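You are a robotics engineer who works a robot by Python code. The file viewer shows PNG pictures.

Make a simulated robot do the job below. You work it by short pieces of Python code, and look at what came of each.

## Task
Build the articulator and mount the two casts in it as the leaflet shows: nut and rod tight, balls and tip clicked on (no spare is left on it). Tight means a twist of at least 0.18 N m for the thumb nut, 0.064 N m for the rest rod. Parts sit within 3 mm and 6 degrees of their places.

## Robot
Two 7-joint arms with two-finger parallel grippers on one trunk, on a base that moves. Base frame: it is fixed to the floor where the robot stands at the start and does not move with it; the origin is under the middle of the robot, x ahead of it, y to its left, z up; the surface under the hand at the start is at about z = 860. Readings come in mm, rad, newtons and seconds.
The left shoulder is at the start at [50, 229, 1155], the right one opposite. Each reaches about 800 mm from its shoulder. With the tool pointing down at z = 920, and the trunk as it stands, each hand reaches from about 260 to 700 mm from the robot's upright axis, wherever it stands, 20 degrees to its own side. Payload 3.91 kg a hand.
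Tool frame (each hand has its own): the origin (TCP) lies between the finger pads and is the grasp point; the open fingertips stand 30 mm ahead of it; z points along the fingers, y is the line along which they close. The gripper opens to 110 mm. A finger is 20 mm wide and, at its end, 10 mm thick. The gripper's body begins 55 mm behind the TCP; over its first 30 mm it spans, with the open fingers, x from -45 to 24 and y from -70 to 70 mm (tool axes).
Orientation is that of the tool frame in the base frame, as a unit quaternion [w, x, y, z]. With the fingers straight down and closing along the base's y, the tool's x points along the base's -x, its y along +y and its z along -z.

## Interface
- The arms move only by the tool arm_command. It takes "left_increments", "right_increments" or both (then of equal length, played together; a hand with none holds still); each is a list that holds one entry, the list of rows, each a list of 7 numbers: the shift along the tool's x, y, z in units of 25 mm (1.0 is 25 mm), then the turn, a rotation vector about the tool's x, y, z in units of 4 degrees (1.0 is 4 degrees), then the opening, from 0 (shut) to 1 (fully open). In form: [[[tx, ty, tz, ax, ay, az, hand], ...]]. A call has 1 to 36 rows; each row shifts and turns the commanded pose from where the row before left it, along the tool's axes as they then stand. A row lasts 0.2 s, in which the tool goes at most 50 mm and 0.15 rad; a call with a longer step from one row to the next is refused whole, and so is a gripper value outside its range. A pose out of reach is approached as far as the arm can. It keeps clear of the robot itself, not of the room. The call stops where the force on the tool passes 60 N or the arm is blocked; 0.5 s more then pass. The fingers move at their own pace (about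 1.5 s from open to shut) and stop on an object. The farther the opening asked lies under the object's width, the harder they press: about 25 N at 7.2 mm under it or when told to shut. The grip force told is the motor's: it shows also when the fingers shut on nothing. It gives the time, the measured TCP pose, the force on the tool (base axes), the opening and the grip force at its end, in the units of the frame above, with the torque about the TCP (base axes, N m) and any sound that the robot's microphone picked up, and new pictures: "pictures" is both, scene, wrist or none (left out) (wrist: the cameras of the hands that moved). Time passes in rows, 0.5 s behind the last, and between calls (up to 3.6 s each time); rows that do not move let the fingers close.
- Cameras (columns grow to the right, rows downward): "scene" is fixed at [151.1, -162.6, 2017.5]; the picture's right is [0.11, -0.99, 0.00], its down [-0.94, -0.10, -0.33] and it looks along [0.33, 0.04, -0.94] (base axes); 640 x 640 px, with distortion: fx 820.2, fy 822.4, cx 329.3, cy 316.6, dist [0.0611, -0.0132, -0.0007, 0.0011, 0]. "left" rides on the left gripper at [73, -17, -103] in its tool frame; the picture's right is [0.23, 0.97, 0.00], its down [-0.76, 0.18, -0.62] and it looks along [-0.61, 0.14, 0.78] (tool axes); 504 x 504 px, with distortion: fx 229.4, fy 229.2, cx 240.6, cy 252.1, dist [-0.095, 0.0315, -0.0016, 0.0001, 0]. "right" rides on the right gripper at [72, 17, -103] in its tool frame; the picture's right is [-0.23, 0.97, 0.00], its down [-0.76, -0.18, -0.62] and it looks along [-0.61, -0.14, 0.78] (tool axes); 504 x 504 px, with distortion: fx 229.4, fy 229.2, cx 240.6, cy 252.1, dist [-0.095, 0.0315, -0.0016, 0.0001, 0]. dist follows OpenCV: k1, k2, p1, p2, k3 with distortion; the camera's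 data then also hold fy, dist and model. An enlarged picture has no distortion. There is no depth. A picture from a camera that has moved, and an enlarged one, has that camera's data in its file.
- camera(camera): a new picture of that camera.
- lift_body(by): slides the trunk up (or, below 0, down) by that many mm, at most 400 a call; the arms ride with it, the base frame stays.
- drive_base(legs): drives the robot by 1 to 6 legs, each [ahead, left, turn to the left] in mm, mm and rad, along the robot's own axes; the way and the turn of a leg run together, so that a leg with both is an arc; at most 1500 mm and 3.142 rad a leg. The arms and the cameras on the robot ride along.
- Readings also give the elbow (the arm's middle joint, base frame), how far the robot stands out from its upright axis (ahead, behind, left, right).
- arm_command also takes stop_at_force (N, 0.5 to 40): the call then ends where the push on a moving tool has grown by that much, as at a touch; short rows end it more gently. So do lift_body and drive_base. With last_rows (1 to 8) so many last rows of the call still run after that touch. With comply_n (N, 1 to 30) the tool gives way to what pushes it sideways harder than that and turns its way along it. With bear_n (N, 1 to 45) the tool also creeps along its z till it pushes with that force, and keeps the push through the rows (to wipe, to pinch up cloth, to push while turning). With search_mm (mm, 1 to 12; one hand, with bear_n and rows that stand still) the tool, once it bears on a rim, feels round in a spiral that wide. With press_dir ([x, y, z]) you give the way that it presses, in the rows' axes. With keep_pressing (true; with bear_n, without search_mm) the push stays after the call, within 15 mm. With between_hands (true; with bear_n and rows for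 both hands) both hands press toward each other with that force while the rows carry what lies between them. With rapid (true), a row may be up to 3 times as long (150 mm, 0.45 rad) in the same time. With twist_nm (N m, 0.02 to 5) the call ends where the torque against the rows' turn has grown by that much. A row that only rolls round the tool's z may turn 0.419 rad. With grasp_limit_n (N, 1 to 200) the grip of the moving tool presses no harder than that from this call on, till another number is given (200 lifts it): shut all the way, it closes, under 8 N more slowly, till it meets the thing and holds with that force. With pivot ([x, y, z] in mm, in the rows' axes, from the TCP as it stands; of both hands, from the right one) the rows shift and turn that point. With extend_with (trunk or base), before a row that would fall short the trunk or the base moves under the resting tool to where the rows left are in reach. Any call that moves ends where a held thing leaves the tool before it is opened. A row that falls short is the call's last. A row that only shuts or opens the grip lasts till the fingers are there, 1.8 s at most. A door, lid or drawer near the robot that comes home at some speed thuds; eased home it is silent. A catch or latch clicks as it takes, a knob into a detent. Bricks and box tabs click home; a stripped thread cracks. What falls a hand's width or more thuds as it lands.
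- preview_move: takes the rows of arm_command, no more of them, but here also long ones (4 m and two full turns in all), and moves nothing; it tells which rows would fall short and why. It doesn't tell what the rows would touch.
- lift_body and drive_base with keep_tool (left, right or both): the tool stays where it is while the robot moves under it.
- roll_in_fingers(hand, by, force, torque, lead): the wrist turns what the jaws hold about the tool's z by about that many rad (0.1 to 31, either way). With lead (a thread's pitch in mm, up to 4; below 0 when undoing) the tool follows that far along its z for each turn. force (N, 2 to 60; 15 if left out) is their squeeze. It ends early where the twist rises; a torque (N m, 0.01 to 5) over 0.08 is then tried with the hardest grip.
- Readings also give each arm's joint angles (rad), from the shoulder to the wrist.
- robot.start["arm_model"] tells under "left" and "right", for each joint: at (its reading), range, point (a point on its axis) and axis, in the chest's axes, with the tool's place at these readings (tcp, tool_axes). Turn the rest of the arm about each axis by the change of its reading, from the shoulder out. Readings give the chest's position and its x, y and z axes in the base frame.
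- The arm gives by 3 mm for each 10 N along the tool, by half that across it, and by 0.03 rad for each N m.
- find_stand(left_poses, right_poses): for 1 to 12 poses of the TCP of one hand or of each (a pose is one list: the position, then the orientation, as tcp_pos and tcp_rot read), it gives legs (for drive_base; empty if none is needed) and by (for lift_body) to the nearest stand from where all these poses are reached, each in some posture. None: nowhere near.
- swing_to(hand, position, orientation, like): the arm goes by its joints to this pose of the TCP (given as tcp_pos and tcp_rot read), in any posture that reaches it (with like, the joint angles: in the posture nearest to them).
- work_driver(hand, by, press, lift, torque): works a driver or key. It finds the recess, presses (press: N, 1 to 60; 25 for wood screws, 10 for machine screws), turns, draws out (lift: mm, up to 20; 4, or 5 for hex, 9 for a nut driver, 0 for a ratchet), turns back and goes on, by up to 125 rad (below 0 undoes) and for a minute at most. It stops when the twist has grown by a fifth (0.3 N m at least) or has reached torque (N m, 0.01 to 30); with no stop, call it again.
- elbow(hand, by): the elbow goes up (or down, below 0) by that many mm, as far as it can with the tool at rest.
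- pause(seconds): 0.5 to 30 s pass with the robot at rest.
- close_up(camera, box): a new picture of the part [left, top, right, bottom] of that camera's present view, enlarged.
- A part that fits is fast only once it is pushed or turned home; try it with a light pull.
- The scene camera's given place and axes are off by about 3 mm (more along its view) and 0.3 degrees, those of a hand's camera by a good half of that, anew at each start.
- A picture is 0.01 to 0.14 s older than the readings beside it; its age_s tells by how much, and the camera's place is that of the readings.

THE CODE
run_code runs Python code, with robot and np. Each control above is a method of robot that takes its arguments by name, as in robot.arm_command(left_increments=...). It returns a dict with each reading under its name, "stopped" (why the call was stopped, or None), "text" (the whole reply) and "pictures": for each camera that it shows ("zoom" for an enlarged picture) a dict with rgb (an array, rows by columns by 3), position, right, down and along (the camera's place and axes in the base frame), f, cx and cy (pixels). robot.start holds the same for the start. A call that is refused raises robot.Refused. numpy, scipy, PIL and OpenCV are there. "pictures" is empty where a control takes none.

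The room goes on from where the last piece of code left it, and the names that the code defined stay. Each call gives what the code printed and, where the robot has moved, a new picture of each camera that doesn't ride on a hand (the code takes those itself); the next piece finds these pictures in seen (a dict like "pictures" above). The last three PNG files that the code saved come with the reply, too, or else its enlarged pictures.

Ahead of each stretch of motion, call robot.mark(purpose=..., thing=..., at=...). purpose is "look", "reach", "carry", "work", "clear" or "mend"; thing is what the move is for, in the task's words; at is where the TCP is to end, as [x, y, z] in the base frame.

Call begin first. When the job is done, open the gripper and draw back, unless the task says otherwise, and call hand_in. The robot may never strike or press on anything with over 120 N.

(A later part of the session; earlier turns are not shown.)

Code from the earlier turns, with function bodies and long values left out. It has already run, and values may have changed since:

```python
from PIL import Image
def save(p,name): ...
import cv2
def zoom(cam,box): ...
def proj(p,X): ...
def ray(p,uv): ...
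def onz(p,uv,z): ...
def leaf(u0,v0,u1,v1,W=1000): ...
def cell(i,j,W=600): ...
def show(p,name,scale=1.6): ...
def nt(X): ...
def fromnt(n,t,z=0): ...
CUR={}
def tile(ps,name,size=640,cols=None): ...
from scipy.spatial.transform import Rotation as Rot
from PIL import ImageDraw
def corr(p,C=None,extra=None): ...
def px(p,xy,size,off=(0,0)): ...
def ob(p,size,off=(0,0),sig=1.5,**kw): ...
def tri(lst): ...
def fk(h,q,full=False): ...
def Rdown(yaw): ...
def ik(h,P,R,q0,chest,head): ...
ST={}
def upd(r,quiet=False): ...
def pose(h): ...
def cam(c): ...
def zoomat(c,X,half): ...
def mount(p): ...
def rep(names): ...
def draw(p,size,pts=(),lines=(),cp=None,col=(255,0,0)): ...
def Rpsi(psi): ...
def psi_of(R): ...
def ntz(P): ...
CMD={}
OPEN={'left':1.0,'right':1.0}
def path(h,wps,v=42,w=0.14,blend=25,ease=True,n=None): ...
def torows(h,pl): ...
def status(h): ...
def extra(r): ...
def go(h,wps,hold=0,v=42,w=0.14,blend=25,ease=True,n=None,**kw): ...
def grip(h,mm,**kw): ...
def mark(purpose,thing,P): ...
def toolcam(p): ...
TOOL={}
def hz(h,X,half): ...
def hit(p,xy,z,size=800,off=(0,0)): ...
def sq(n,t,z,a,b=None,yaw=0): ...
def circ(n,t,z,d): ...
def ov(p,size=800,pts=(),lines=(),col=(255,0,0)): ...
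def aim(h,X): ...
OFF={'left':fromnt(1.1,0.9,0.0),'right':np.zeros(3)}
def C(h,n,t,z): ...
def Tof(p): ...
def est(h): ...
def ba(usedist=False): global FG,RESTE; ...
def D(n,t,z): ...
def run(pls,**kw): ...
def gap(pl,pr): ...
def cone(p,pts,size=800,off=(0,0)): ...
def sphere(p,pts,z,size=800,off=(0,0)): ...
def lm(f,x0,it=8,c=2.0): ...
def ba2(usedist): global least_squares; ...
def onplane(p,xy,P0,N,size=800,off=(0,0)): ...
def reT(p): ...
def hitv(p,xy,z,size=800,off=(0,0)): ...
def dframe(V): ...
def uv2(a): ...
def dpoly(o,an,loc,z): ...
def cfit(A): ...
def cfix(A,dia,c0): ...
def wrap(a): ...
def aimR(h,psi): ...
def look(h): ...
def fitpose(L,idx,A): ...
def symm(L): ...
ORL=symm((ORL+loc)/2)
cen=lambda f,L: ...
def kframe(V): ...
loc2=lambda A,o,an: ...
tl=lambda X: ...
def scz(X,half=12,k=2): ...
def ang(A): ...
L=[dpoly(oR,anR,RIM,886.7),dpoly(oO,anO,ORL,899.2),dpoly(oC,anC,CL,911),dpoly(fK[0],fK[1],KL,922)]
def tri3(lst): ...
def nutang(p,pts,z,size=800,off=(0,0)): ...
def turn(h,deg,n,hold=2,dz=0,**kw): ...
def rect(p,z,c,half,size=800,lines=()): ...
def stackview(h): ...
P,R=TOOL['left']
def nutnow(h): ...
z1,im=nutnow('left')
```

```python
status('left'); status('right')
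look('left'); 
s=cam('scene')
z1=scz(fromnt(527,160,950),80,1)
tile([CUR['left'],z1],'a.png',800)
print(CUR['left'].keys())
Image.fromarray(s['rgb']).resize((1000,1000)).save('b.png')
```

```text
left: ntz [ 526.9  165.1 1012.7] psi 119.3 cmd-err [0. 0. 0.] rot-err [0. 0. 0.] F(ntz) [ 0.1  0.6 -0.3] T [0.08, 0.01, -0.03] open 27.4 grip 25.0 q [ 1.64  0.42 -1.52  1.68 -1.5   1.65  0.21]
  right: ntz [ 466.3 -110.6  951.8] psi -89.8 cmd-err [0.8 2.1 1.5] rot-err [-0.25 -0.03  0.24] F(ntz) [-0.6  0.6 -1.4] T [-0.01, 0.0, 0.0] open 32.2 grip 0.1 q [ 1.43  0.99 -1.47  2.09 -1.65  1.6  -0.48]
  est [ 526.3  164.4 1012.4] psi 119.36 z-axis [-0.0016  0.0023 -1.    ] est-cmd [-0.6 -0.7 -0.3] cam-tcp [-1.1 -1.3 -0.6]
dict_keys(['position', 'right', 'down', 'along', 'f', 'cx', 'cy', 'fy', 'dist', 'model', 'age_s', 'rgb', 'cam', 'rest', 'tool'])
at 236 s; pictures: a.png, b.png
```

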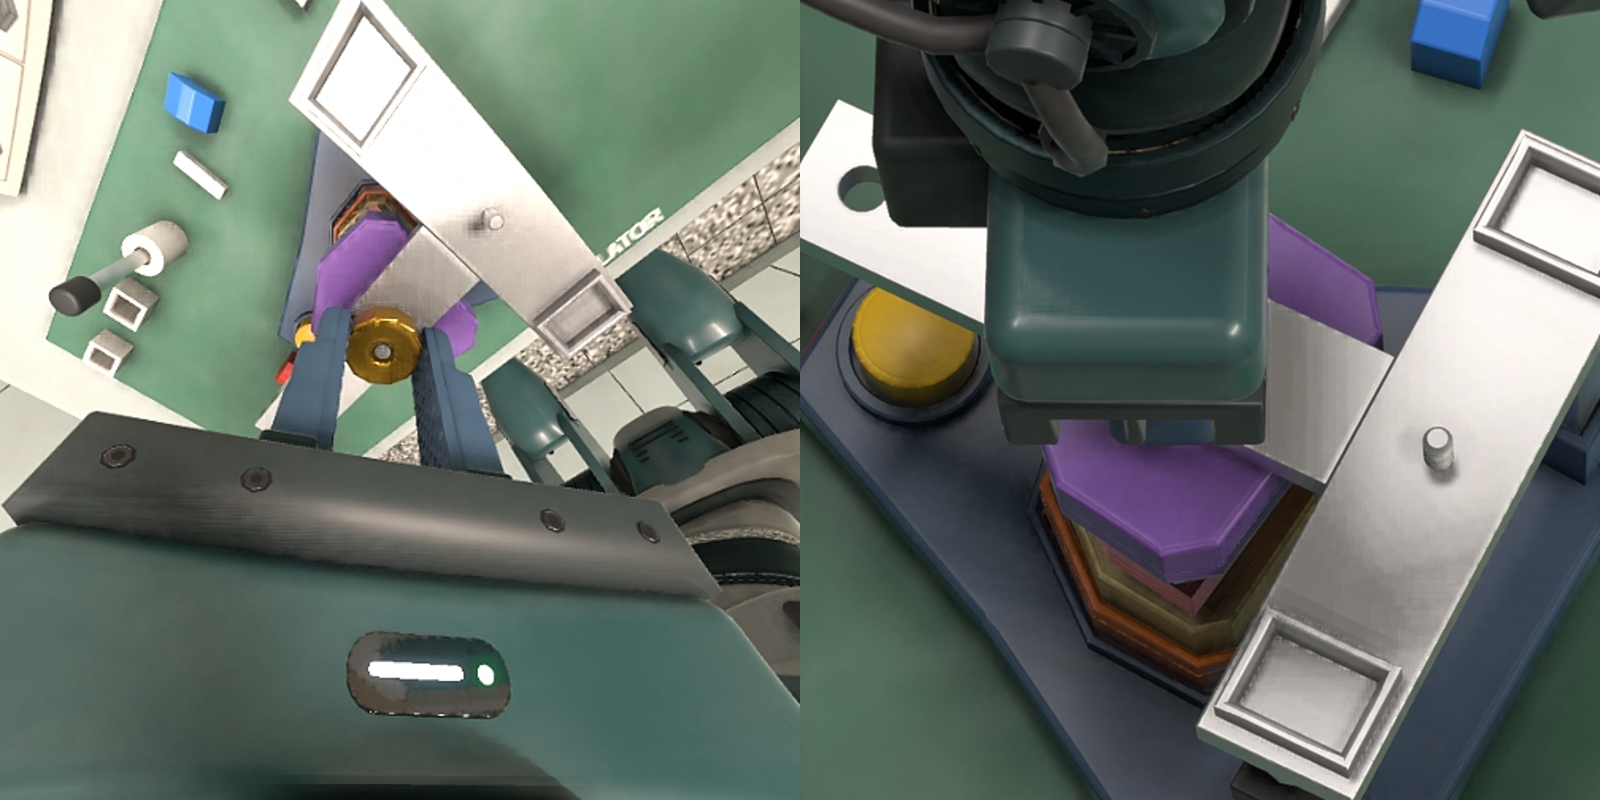

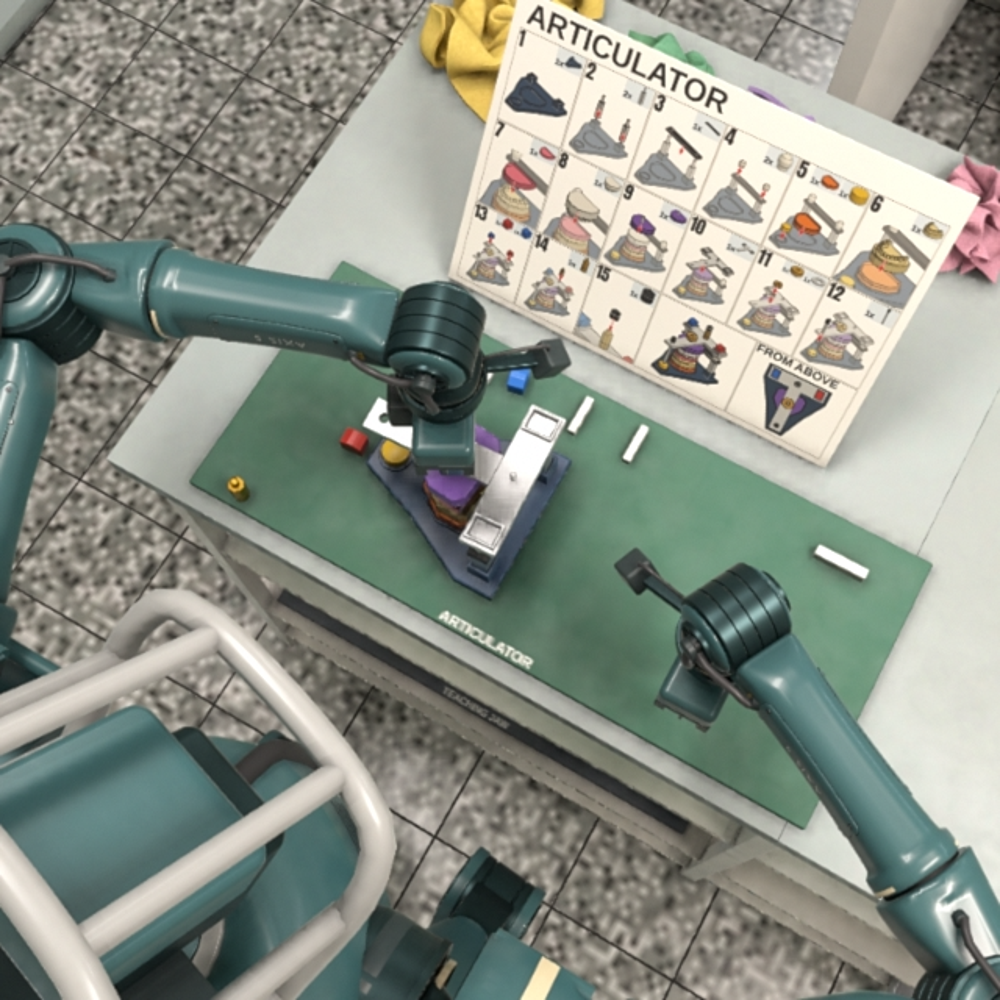

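```python
z0,im0=nutnow('left'); zs0=hz('left',fromnt(527,160,975),58)
mark('mend','thumb nut',CMD['left'][0])
r=turn('left',24,6,hold=2,twist_nm=0.7)
z1,im1=nutnow('left'); zs1=hz('left',fromnt(527,160,975),58)
c_=np.array([527.3,164.3])
tile([im0,im1,rect(zs0,969.3,c_,50,800,[dpoly(c_-30.7*uv2(90.2),90.2,ORL,0)]),rect(zs1,969.3,c_,50,800,[dpoly(c_-30.7*uv2(90.2),90.2,ORL,0)])],'a.png',700,2)
print(r['text'])
```

```text
est [ 526.3  164.4 1012.4] psi 119.36 z-axis [-0.0016  0.0023 -1.    ] est-cmd [-0.6 -0.7 -0.3] cam-tcp [-1.1 -1.3 -0.6]
rows 8 t 238.1 stopped None
  >> left_mean force: [-1.44, -0.49, 0.16]
  left: ntz [ 525.9  164.6 1013.7] psi 143.4 cmd-err [-1.  -0.4  1. ] rot-err [0.04 0.48 0.06] F(ntz) [-1.6 -0.5 -0.2] T [0.02, 0.06, -0.09] open 27.4 grip 25.1 q [ 1.65  0.42 -1.52  1.67 -1.49  1.64  0.63]
  est [ 526.4  164.9 1013.4] psi 143.43 z-axis [-0.0086 -0.0014 -1.    ] est-cmd [-0.5 -0.2  0.7] cam-tcp [ 1.   0.5 -0.5]
time: 238.1
left_tcp_pos: [547.9, -58.7, 1013.7]
left_tcp_rot: [0.001, 0.866, -0.501, -0.005]
left_ft_force: [-1.7, 0.2, -0.2]
left_mean force: [-1.44, -0.49, 0.16]
left_torque: [0.02, 0.06, -0.09]
left_opening: 27.4
left_grasp_force: 25.1
left_joint angles: [1.646, 0.419, -1.524, 1.674, -1.487, 1.644, 0.627]
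left_elbow: [562.9, 238.5, 1180.3]
right_tcp_pos: [383.3, -287.4, 951.8]
right_tcp_rot: [0.002, 0.835, 0.55, -0.001]
right_ft_force: [0.2, 0.0, 0.8]
right_mean force: [-0.22, 0.22, 0.18]
right_torque: [-0.01, 0.06, 0.02]
right_opening: 32.2
right_grasp_force: 0.0
right_joint angles: [1.433, 0.986, -1.466, 2.089, -1.646, 1.602, -0.483]
right_elbow: [137.7, -459.3, 1132.6]
left joints allow a turn about the tool's z of: [3.491, -2.269]
trunk travel left (down, up): [-377.0, 126.0]
robot x, y, heading: [114.3, 73.9, -0.418]
stands out: [545.0, 295.0, 394.0, 538.0]
chest position: [113.2, 70.1, 1156.6]
chest axes: [[0.9145, -0.4045, 0.0002], [0.4045, 0.9145, 0.0001], [-0.0002, 0.0, 1.0]]
at 238 s; pictures: scene, a.png
```

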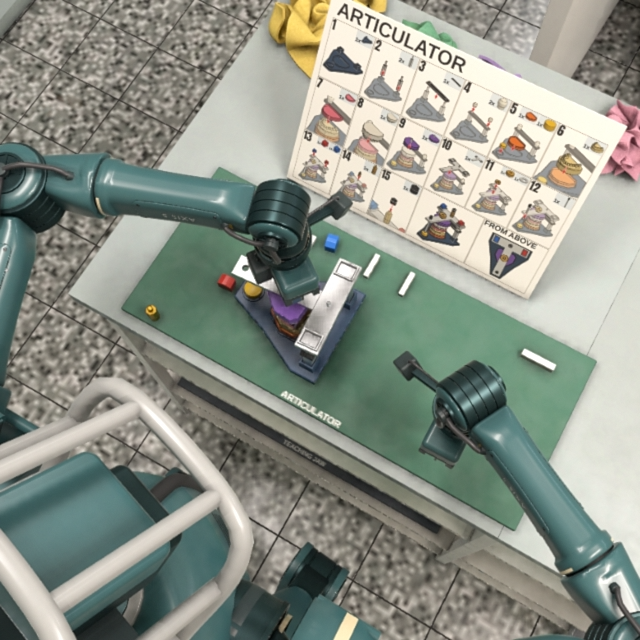

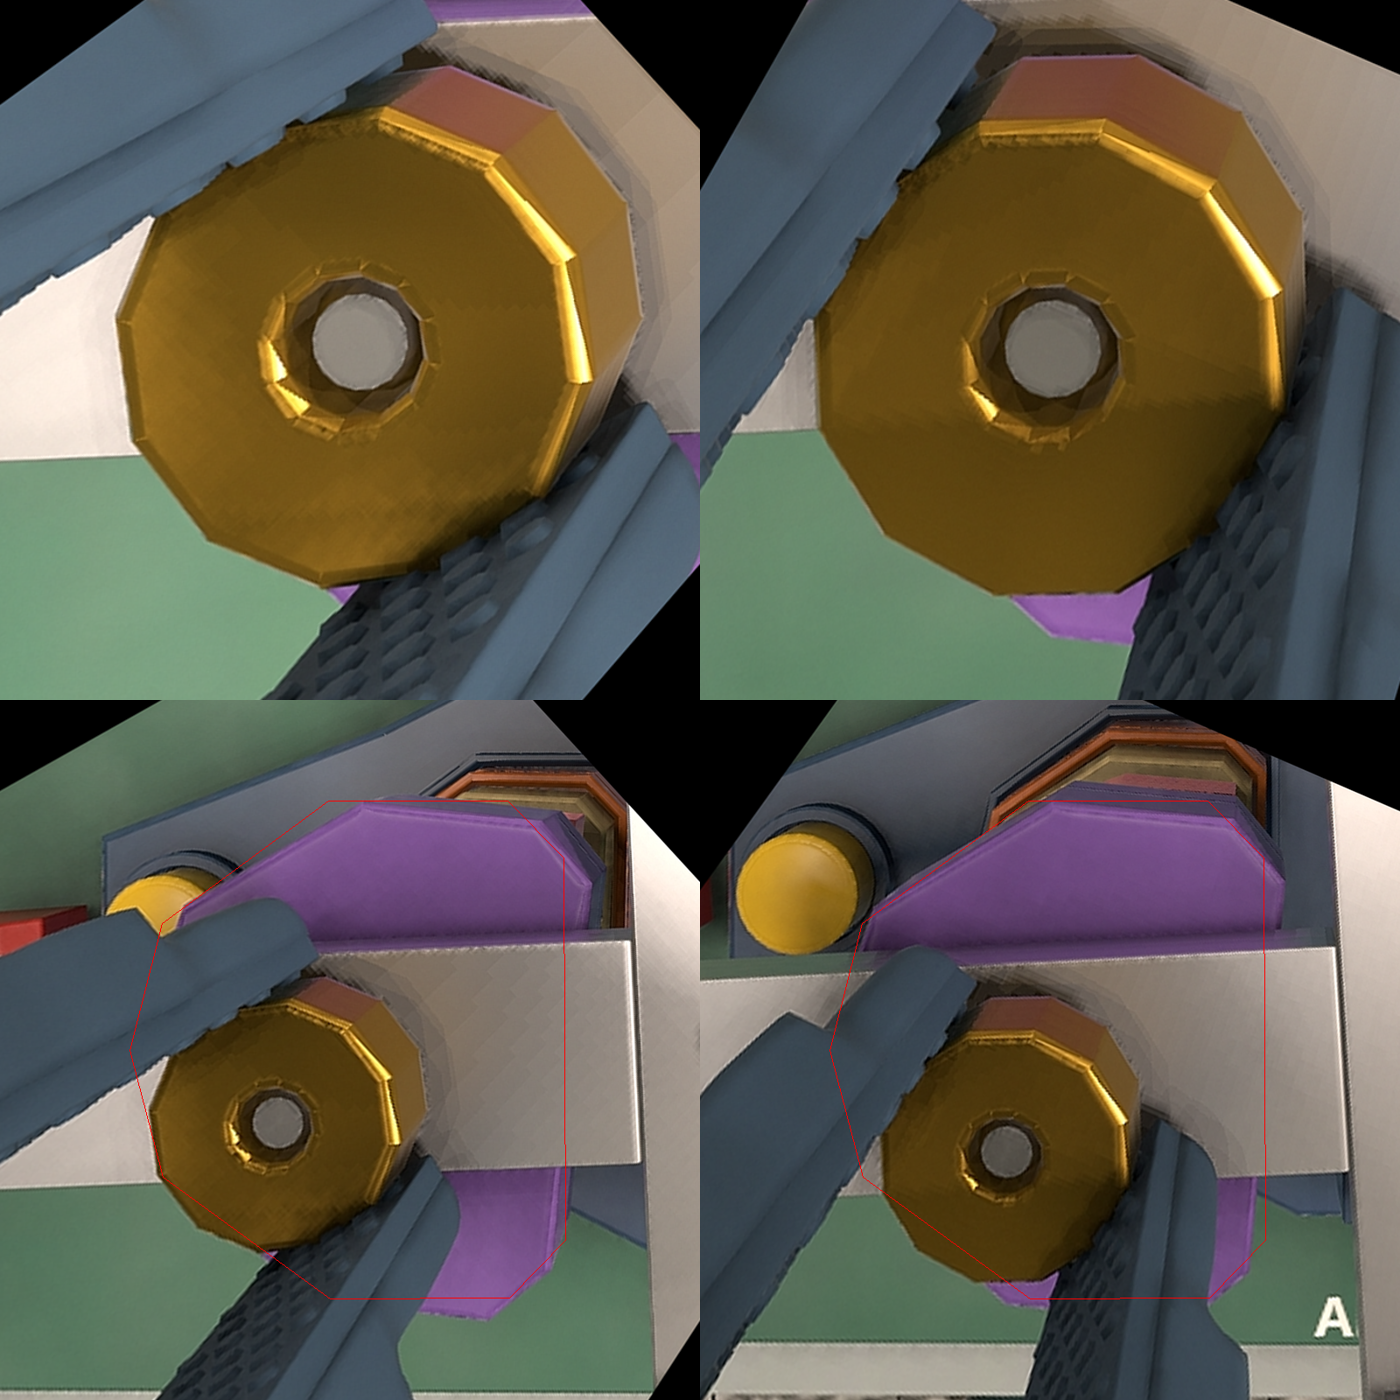

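```python
r=turn('left',40,6,hold=2,twist_nm=0.7)
z2,im2=nutnow('left'); zs2=hz('left',fromnt(527,160,975),58)
b_=scz(fromnt(503,150,925),22,1)
tile([im2,rect(zs2,969.3,c_,50,800,[dpoly(c_-30.7*uv2(90.2),90.2,ORL,0)]),ov(b_,800,lines=L),CUR['left']],'a.png',750,2)
```

```text
rows 8 t 239.8 stopped None
  >> left_mean force: [-0.07, 0.37, 0.15]
  left: ntz [ 525.7  163.  1012.2] psi -176.5 cmd-err [-1.2 -2.  -0.5] rot-err [-0.1   0.32  0.13] F(ntz) [-0.2  0.1  0.8] T [0.06, 0.07, 0.01] open 27.4 grip 24.9 q [ 1.66  0.42 -1.53  1.67 -1.48  1.63  1.33]
  est [ 526.1  163.4 1012.7] psi -176.5 z-axis [-0.0071 -0.0036 -1.    ] est-cmd [-0.8 -1.6  0. ] cam-tcp [0.8 0.8 1.1]
at 240 s; pictures: scene, a.png
```

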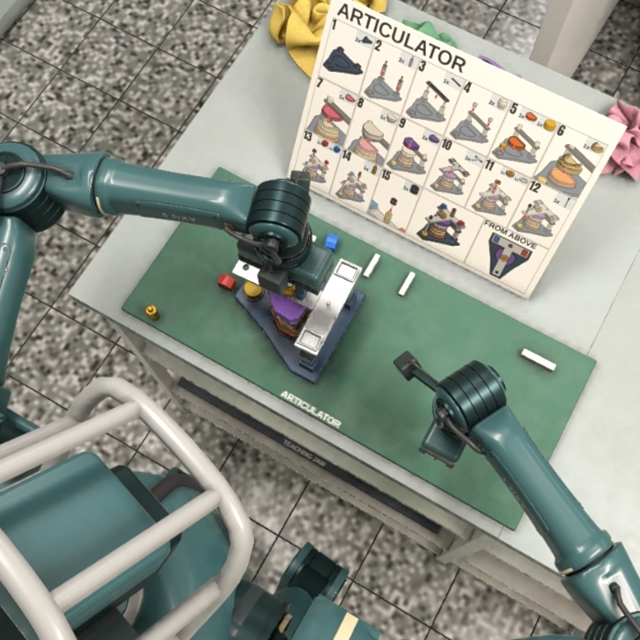

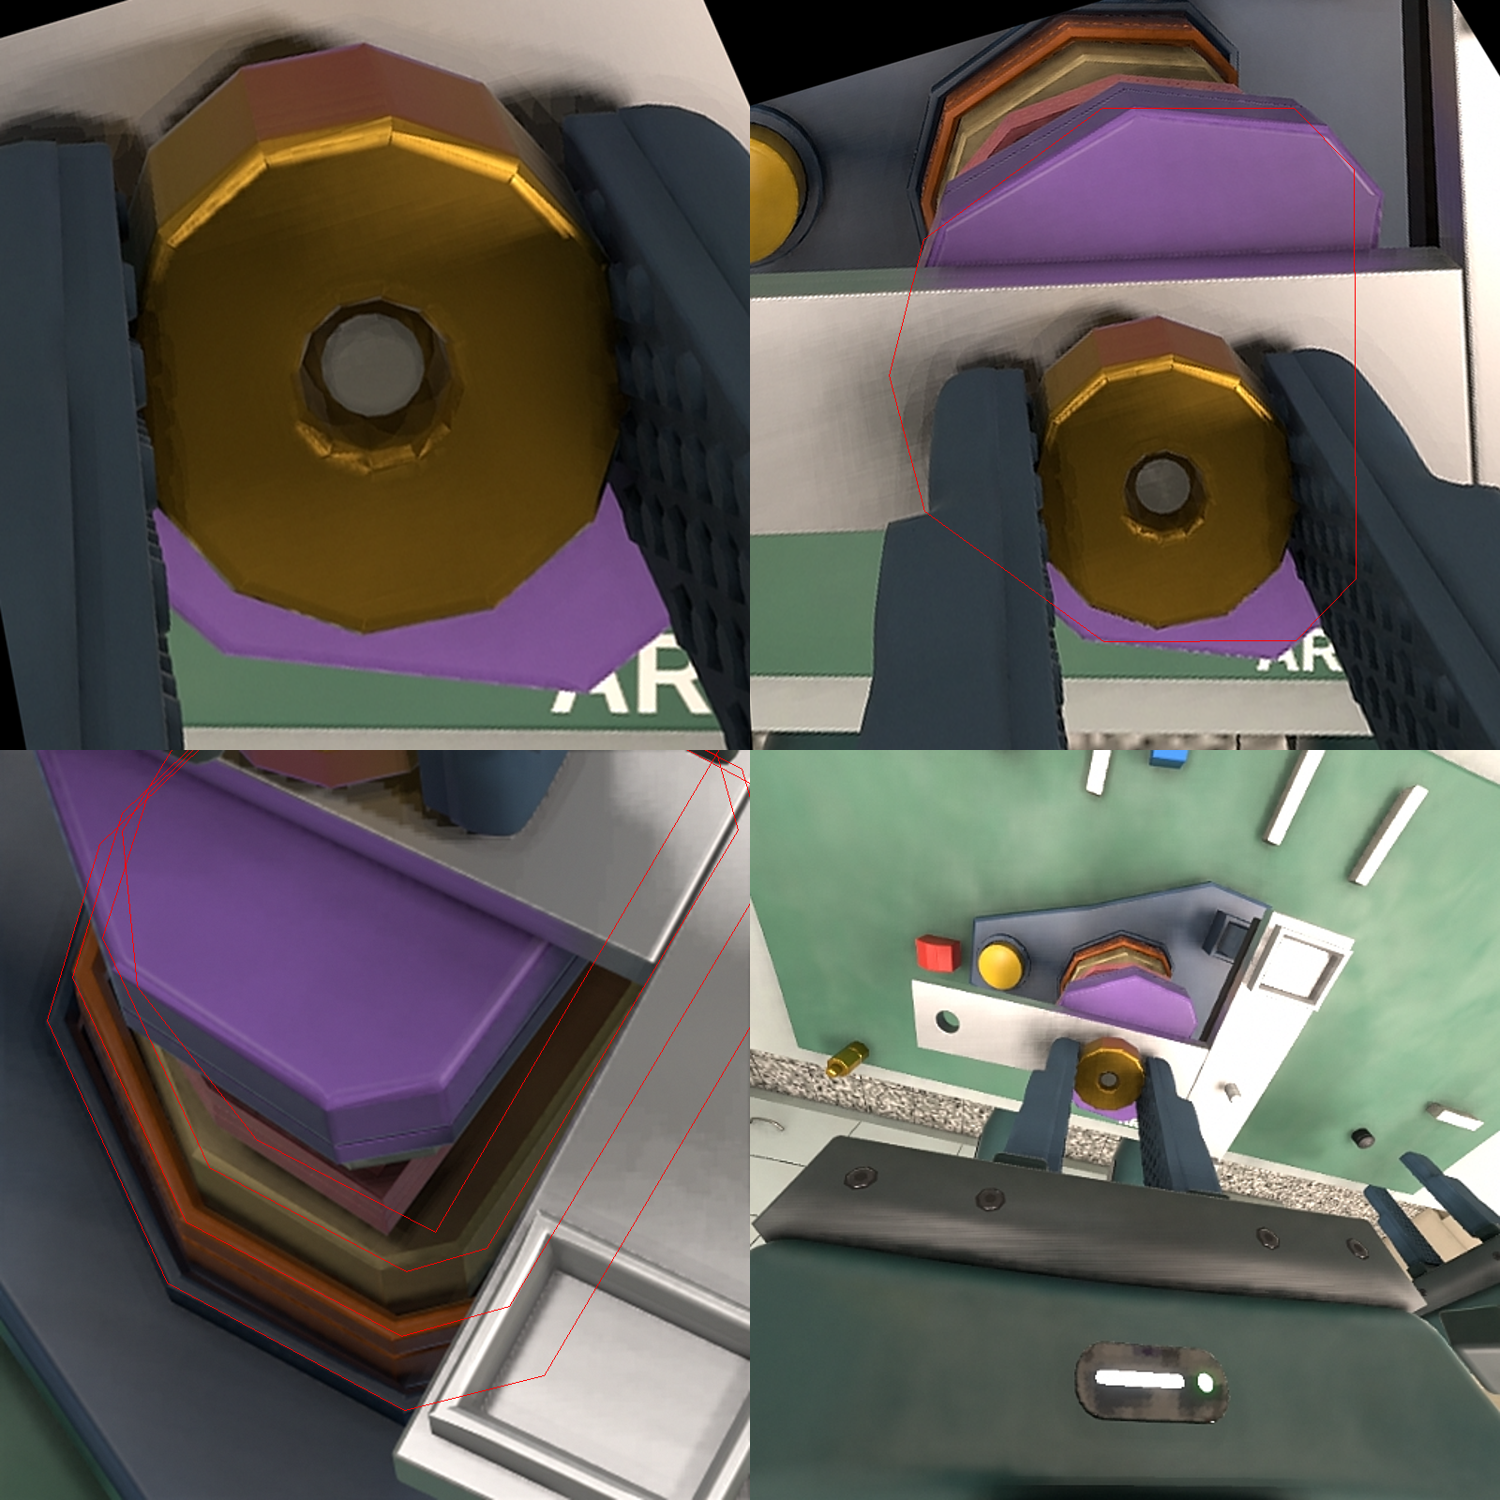

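```python
def cu(c,box): return robot.close_up(camera=c,box=box)['pictures']['zoom']
a=cu('scene',[440,95,500,155]); b=cu('scene',[420,148,478,206]); c=cu('scene',[290,325,350,385]); d=cu('scene',[315,250,375,310])
e=cu('left',[280,70,420,210]); f=cu('scene',[410,190,470,250])
tile([a,b,f,c,d,e],'a.png',640,3)
```

```text
at 240 s; pictures: a.png
```

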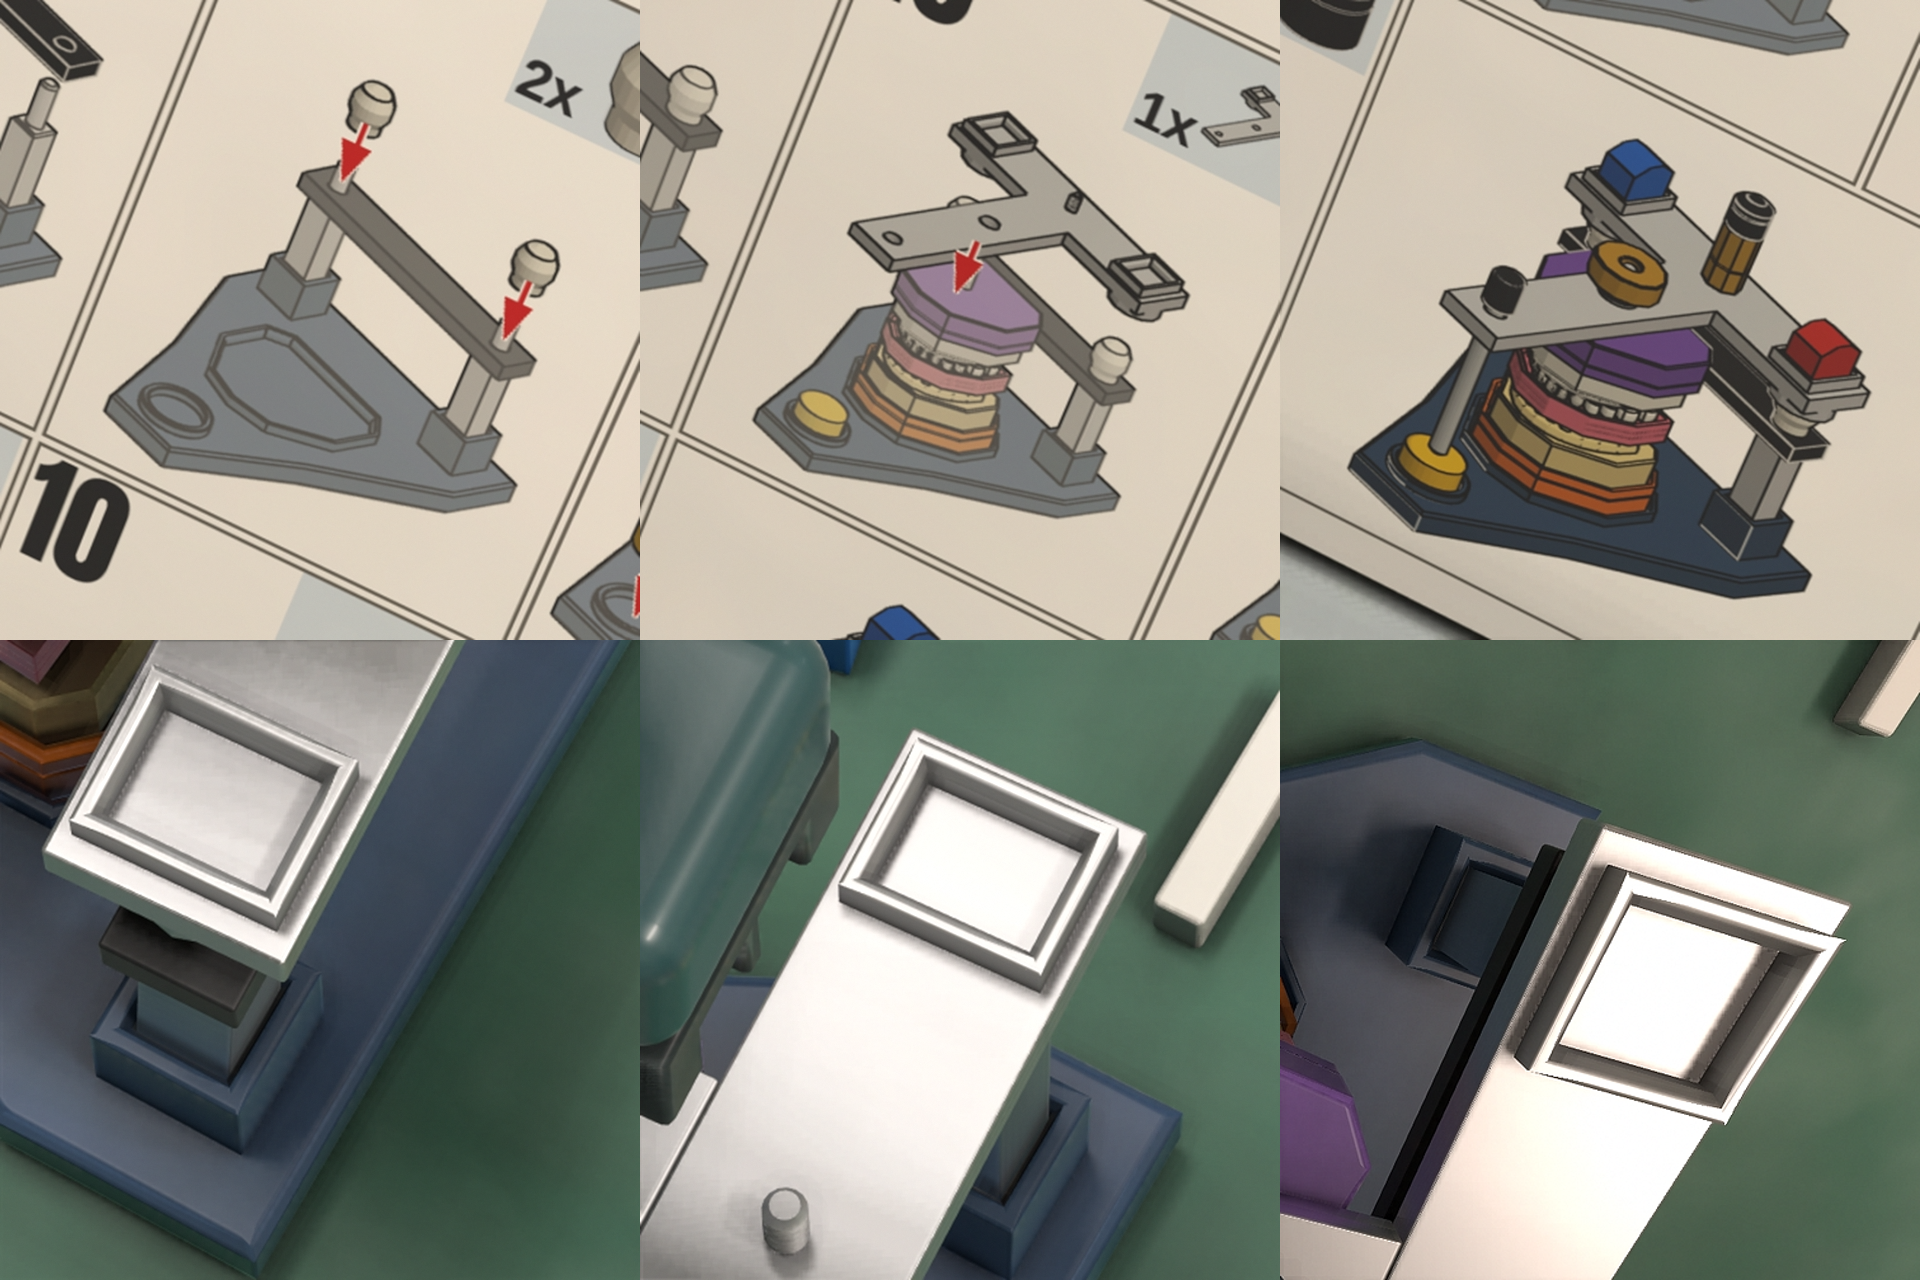

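```python
OFF['left']=D(-0.5,-0.8,0)
Pc=CMD['left'][0]
G=C('left',526.3,153.4,987.5)
mark('mend','purple plate',G+OFF['left'])
grip('left',40)
r=go('left',[(C('left',526.5,161,1024),Rpsi(140),60),(C('left',526.3,153.4,1018),Rpsi(95),84),(C('left',526.3,153.4,1006),Rpsi(84.4),84)],w=0.2/1.4,blend=6,hold=1)
z=stackview('left')
```

```text
rows 1 t 240.4 stopped None
  >> left_mean force: [-0.27, 0.09, 0.12]
  left: ntz [ 525.4  162.9 1012.1] psi -176.4 cmd-err [-1.5 -2.2 -0.6] rot-err [ 0.05 -0.17  0.24] F(ntz) [-0.1 -0.1 -0.2] T [0.0, -0.03, 0.01] open 40.4 grip 0.1 q [ 1.66  0.42 -1.53  1.68 -1.48  1.63  1.33]
rows 15 t 243.7 stopped None
  left: ntz [ 525.3  154.9 1005.8] psi 84.6 cmd-err [-1.5  0.7 -0.2] rot-err [-0.02  0.26  0.18] F(ntz) [ 0.1 -0.4 -0.1] T [-0.01, 0.0, -0.02] open 84.0 grip 0.1 q [ 1.62  0.39 -1.51  1.66 -1.52  1.64 -0.38]
  est [ 525.8  154.7 1006.2] psi 84.56 z-axis [-0.0032 -0.0029 -1.    ] est-cmd [-1.   0.5  0.2] cam-tcp [ 1.  -0.4  0.8]
at 244 s; pictures: scene, a.png
```

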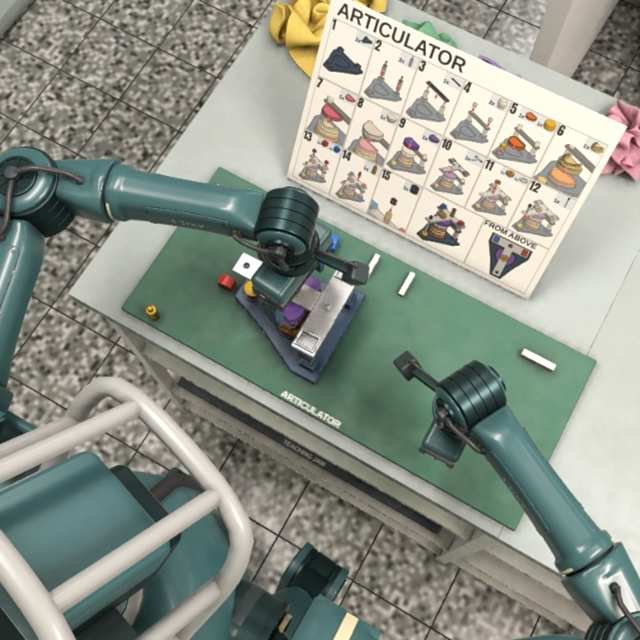

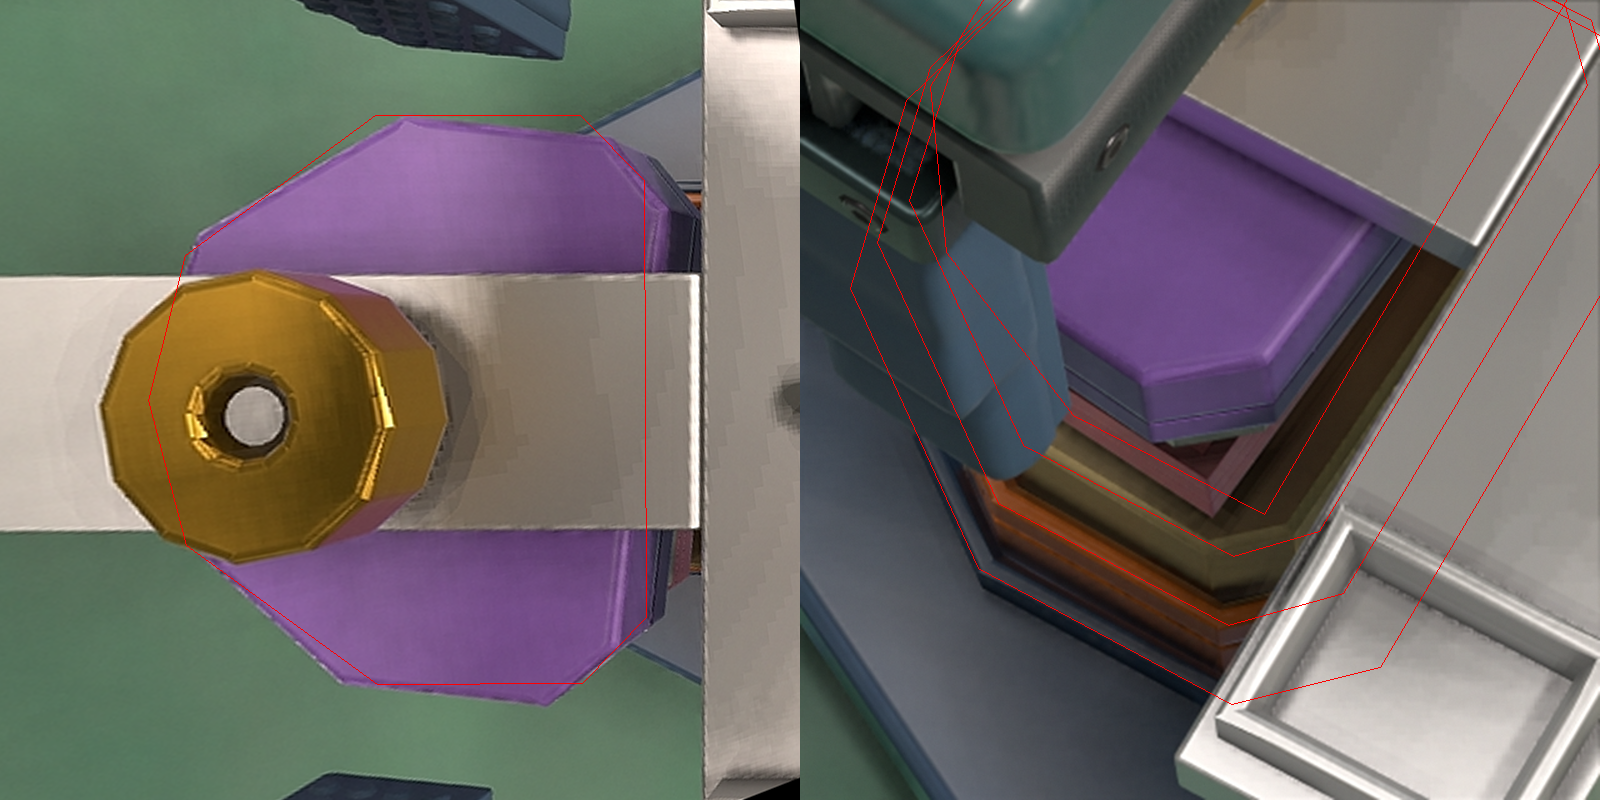

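```python
G=aim('left',fromnt(525.9,154.7,987.3)); RG=aimR('left',84.0)
r=go('left',[(G,RG,84)],v=10,stop_at_force=6)
if not r['stopped']:
    grip('left',0)
    piv=CMD['left'][0]+D(1.1,10.6,0)
    def pivturn(h,piv,deg,n,shift=np.zeros(3),hold=2,**kw):
        Pc,Rc=CMD[h]; pl=[]
        for s_ in np.linspace(0,1,n+1)[1:]:
            Rz=Rot.from_euler('z',deg*s_,degrees=True).as_matrix(); pl.append((piv+Rz@(Pc-piv)+shift*s_,Rz@Rc,OPEN[h]))
        r=run({h:pl+[pl[-1]]*hold},**kw)
        if r['stopped'] and 'measured one' in r['stopped']: P,R=pose(h); CMD[h]=[P-OFF[h],R]
        return r
    r=pivturn('left',piv,9,7,shift=D(0.4,-0.6,0),twist_nm=0.25)
z=stackview('left')
```

```text
rows 4 t 245.0 stopped None
  left: ntz [526.3 154.1 987.9] psi 84.0 cmd-err [-0.6 -0.1  0.8] rot-err [-0.17  0.3   0.18] F(ntz) [ 0.2 -0.1 -0.5] T [-0.02, 0.01, -0.01] open 84.0 grip 0.1 q [ 1.58  0.39 -1.53  1.66 -1.55  1.61 -0.39]
rows 1 t 246.1 stopped None
  >> left_mean force: [0.2, -0.03, -0.07]
  left: ntz [526.2 154.2 987.9] psi 84.0 cmd-err [-0.7  0.   0.8] rot-err [-0.21  0.14  0.18] F(ntz) [-0.4 -0.5  0.4] T [0.02, 0.02, 0.01] open 70.7 grip 25.0 q [ 1.58  0.39 -1.53  1.66 -1.55  1.61 -0.39]
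rows 9 t 248.4 stopped None
  >> left_mean force: [-0.9, -0.23, -0.15]
  left: ntz [528.5 153.8 987.2] psi 92.7 cmd-err [-0.5  0.2  0.1] rot-err [-0.42  0.41 -0.11] F(ntz) [-1.  -0.1 -0.6] T [0.0, 0.1, -0.02] open 70.7 grip 24.1 q [ 1.58  0.39 -1.53  1.66 -1.55  1.61 -0.25]
  est [528.6 153.3 987.1] psi 92.74 z-axis [-0.0033 -0.0086 -1.    ] est-cmd [-0.4 -0.2 -0. ] cam-tcp [ 0.2 -0.9 -0.2]
at 248 s; pictures: scene, a.png
```

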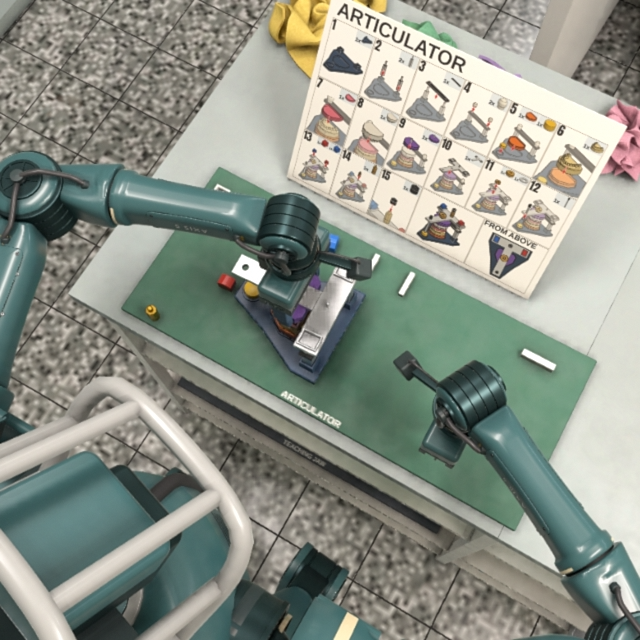

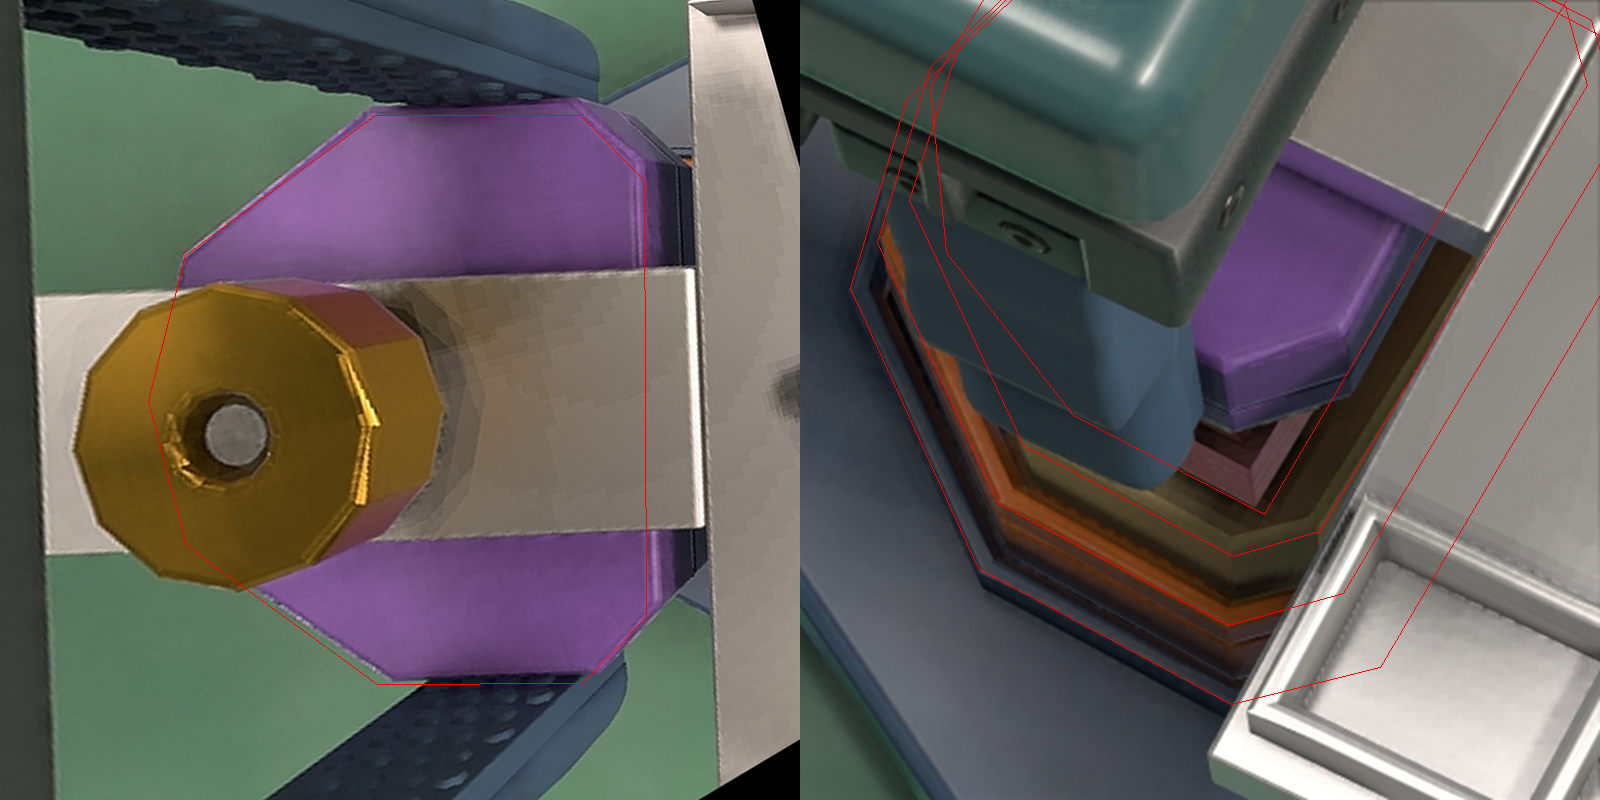

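```python
mark('mend','thumb nut',fromnt(527.6,164.2,1013.5))
grip('left',82)
r=go('left',[(aim('left',fromnt(528.6,153.5,1008)),None,82),(aim('left',fromnt(527.6,164.2,1013.5)),aimR('left',111.7),38)],v=14,w=0.12,blend=6,hold=3)
z2,im2=nutnow('left'); zs2=hz('left',fromnt(527,160,975),58)
tile([im2,rect(zs2,969.3,c_,50,800,[dpoly(c_-30.7*uv2(90.2),90.2,ORL,0)])],'a.png',800,2)
```

```text
rows 1 t 249.8 stopped None
  >> left_mean force: [-0.04, 0.0, -0.66]
  left: ntz [528.9 153.2 988. ] psi 93.0 cmd-err [-0.1 -0.4  0.9] rot-err [-0.22  0.12  0.21] F(ntz) [-0.2  0.5 -0.3] T [0.01, 0.02, 0.0] open 81.5 grip 0.2 q [ 1.58  0.38 -1.53  1.65 -1.55  1.61 -0.24]
rows 9 t 251.7 stopped None
  >> left_mean force: [-0.17, 0.05, -0.21]
  left: ntz [ 526.2  164.  1014. ] psi 111.9 cmd-err [-1.7 -0.4  0.5] rot-err [-0.41 -0.08  0.08] F(ntz) [ 0.7  0.5 -0.1] T [-0.02, 0.03, 0.03] open 37.5 grip 0.0 q [ 1.63  0.42 -1.5   1.68 -1.51  1.65  0.08]
  est [ 526.8  164.  1013.7] psi 111.89 z-axis [ 0.0043 -0.0064 -1.    ] est-cmd [-1.2 -0.4  0.2] cam-tcp [ 1.1 -0.1 -0.6]
at 252 s; pictures: scene, a.png
```

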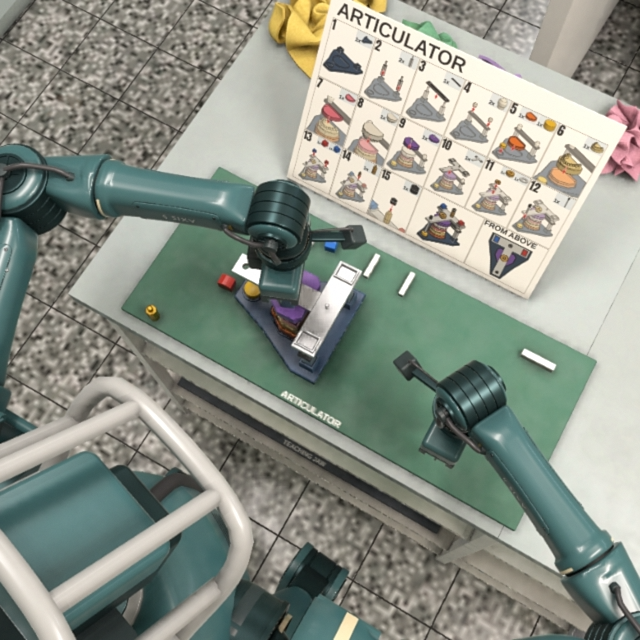

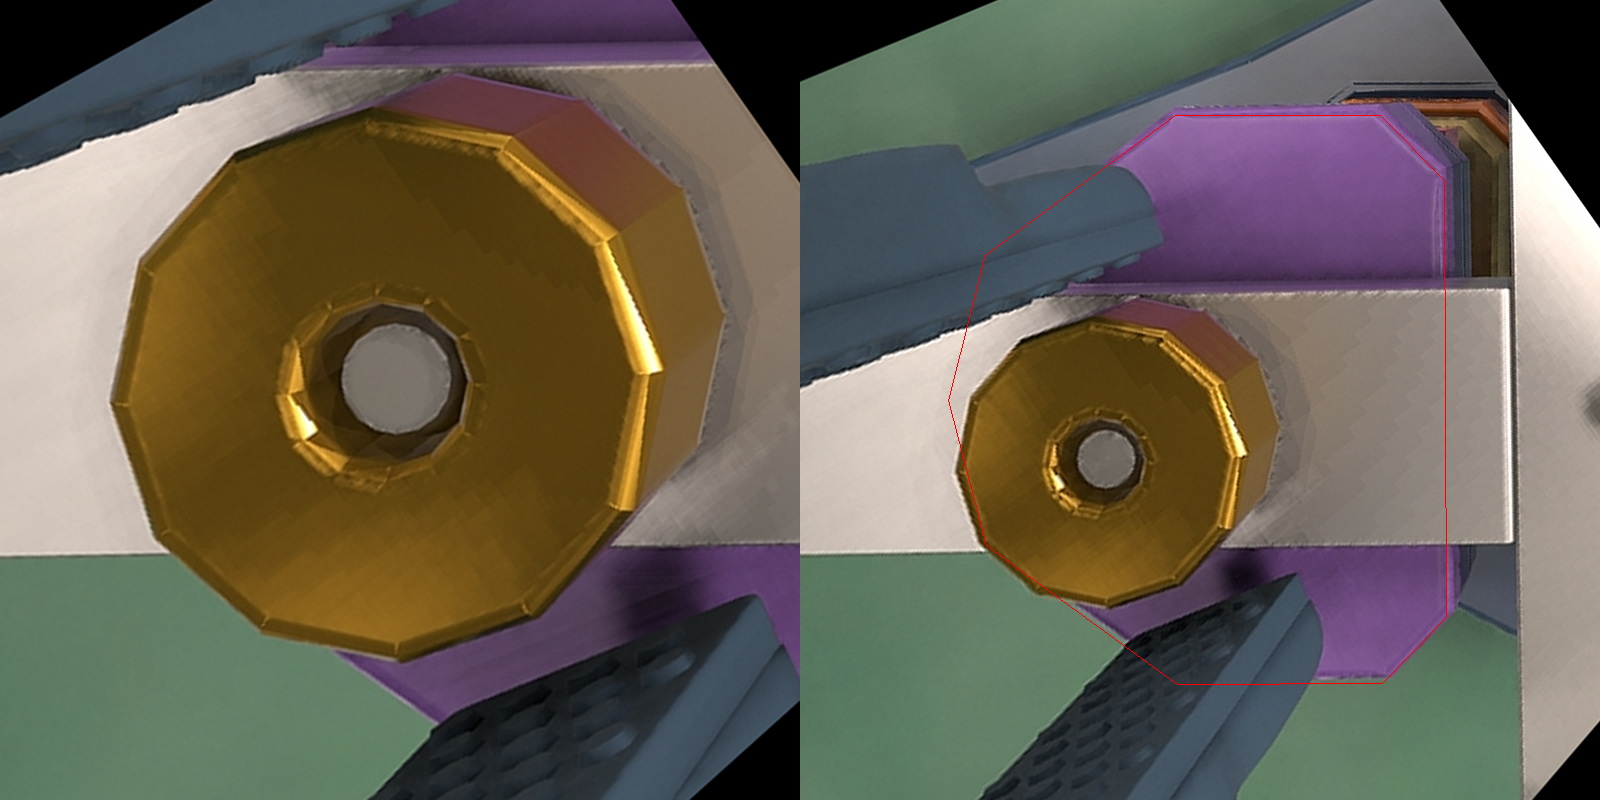

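```python
r=go('left',[(aim('left',fromnt(527.5,164.7,1013.5)),aimR('left',108.1),34)],n=1)
grip('left',0)
P,R=pose('left'); OFF['left']=P-CMD['left'][0]
mark('work','thumb nut',P)
Pc,Rc=CMD['left']
pl=[(Pc,Rc,0.)]*5+[(Pc,Rot.from_euler('z',-a,degrees=True).as_matrix()@Rc,0.) for a in [4,9,14,19,24,28,32,35,38,41,43,45,47,49,51,53,55]]
r=run({'left':pl+[pl[-1]]*2},bear_n=18,twist_nm=0.12)
z2,im2=nutnow('left'); zs2=hz('left',fromnt(527,160,975),58)
tile([im2,rect(zs2,969.3,c_,50,800,[dpoly(c_-30.7*uv2(90.2),90.2,ORL,0)])],'a.png',800,2)
```

```text
rows 1 t 252.4 stopped None
  left: ntz [ 528.6  164.1 1015.1] psi 108.2 cmd-err [-0.1 -1.   1.8] rot-err [-0.25 -0.07  0.23] F(ntz) [-0.1  0.4 -0.1] T [-0.02, 0.0, 0.0] open 33.9 grip 0.2 q [ 1.62  0.42 -1.5   1.68 -1.51  1.66  0.02]
rows 1 t 253.0 stopped None
  >> left_mean force: [-0.24, -0.49, 0.17]
  left: ntz [ 528.5  164.1 1015.1] psi 108.2 cmd-err [-0.2 -1.1  1.8] rot-err [-0.25 -0.07  0.23] F(ntz) [-0.3 -0.1  0.1] T [0.04, 0.01, 0.0] open 28.0 grip 25.5 q [ 1.62  0.42 -1.5   1.68 -1.51  1.66  0.02]
rows 24 t 259.6 stopped None
  >> left_mean force: [0.23, 0.02, 18.2]
  >> heard: snap
  left: ntz [ 527.   164.6 1011.4] psi 53.2 cmd-err [-0.2 -1.1  1.8] rot-err [0. 0. 0.] F(ntz) [ 0.1  1.5 18.3] T [0.05, 0.13, 0.03] open 27.1 grip 25.5 q [ 1.61  0.42 -1.48  1.68 -1.53  1.66 -0.94]
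  est [ 527.2  164.1 1011.4] psi 53.16 z-axis [ 0.0108 -0.0102 -0.9999] est-cmd [ 0.  -1.6  1.8] cam-tcp [ 0.4 -1.1  0. ]
at 260 s; pictures: scene, a.png
```

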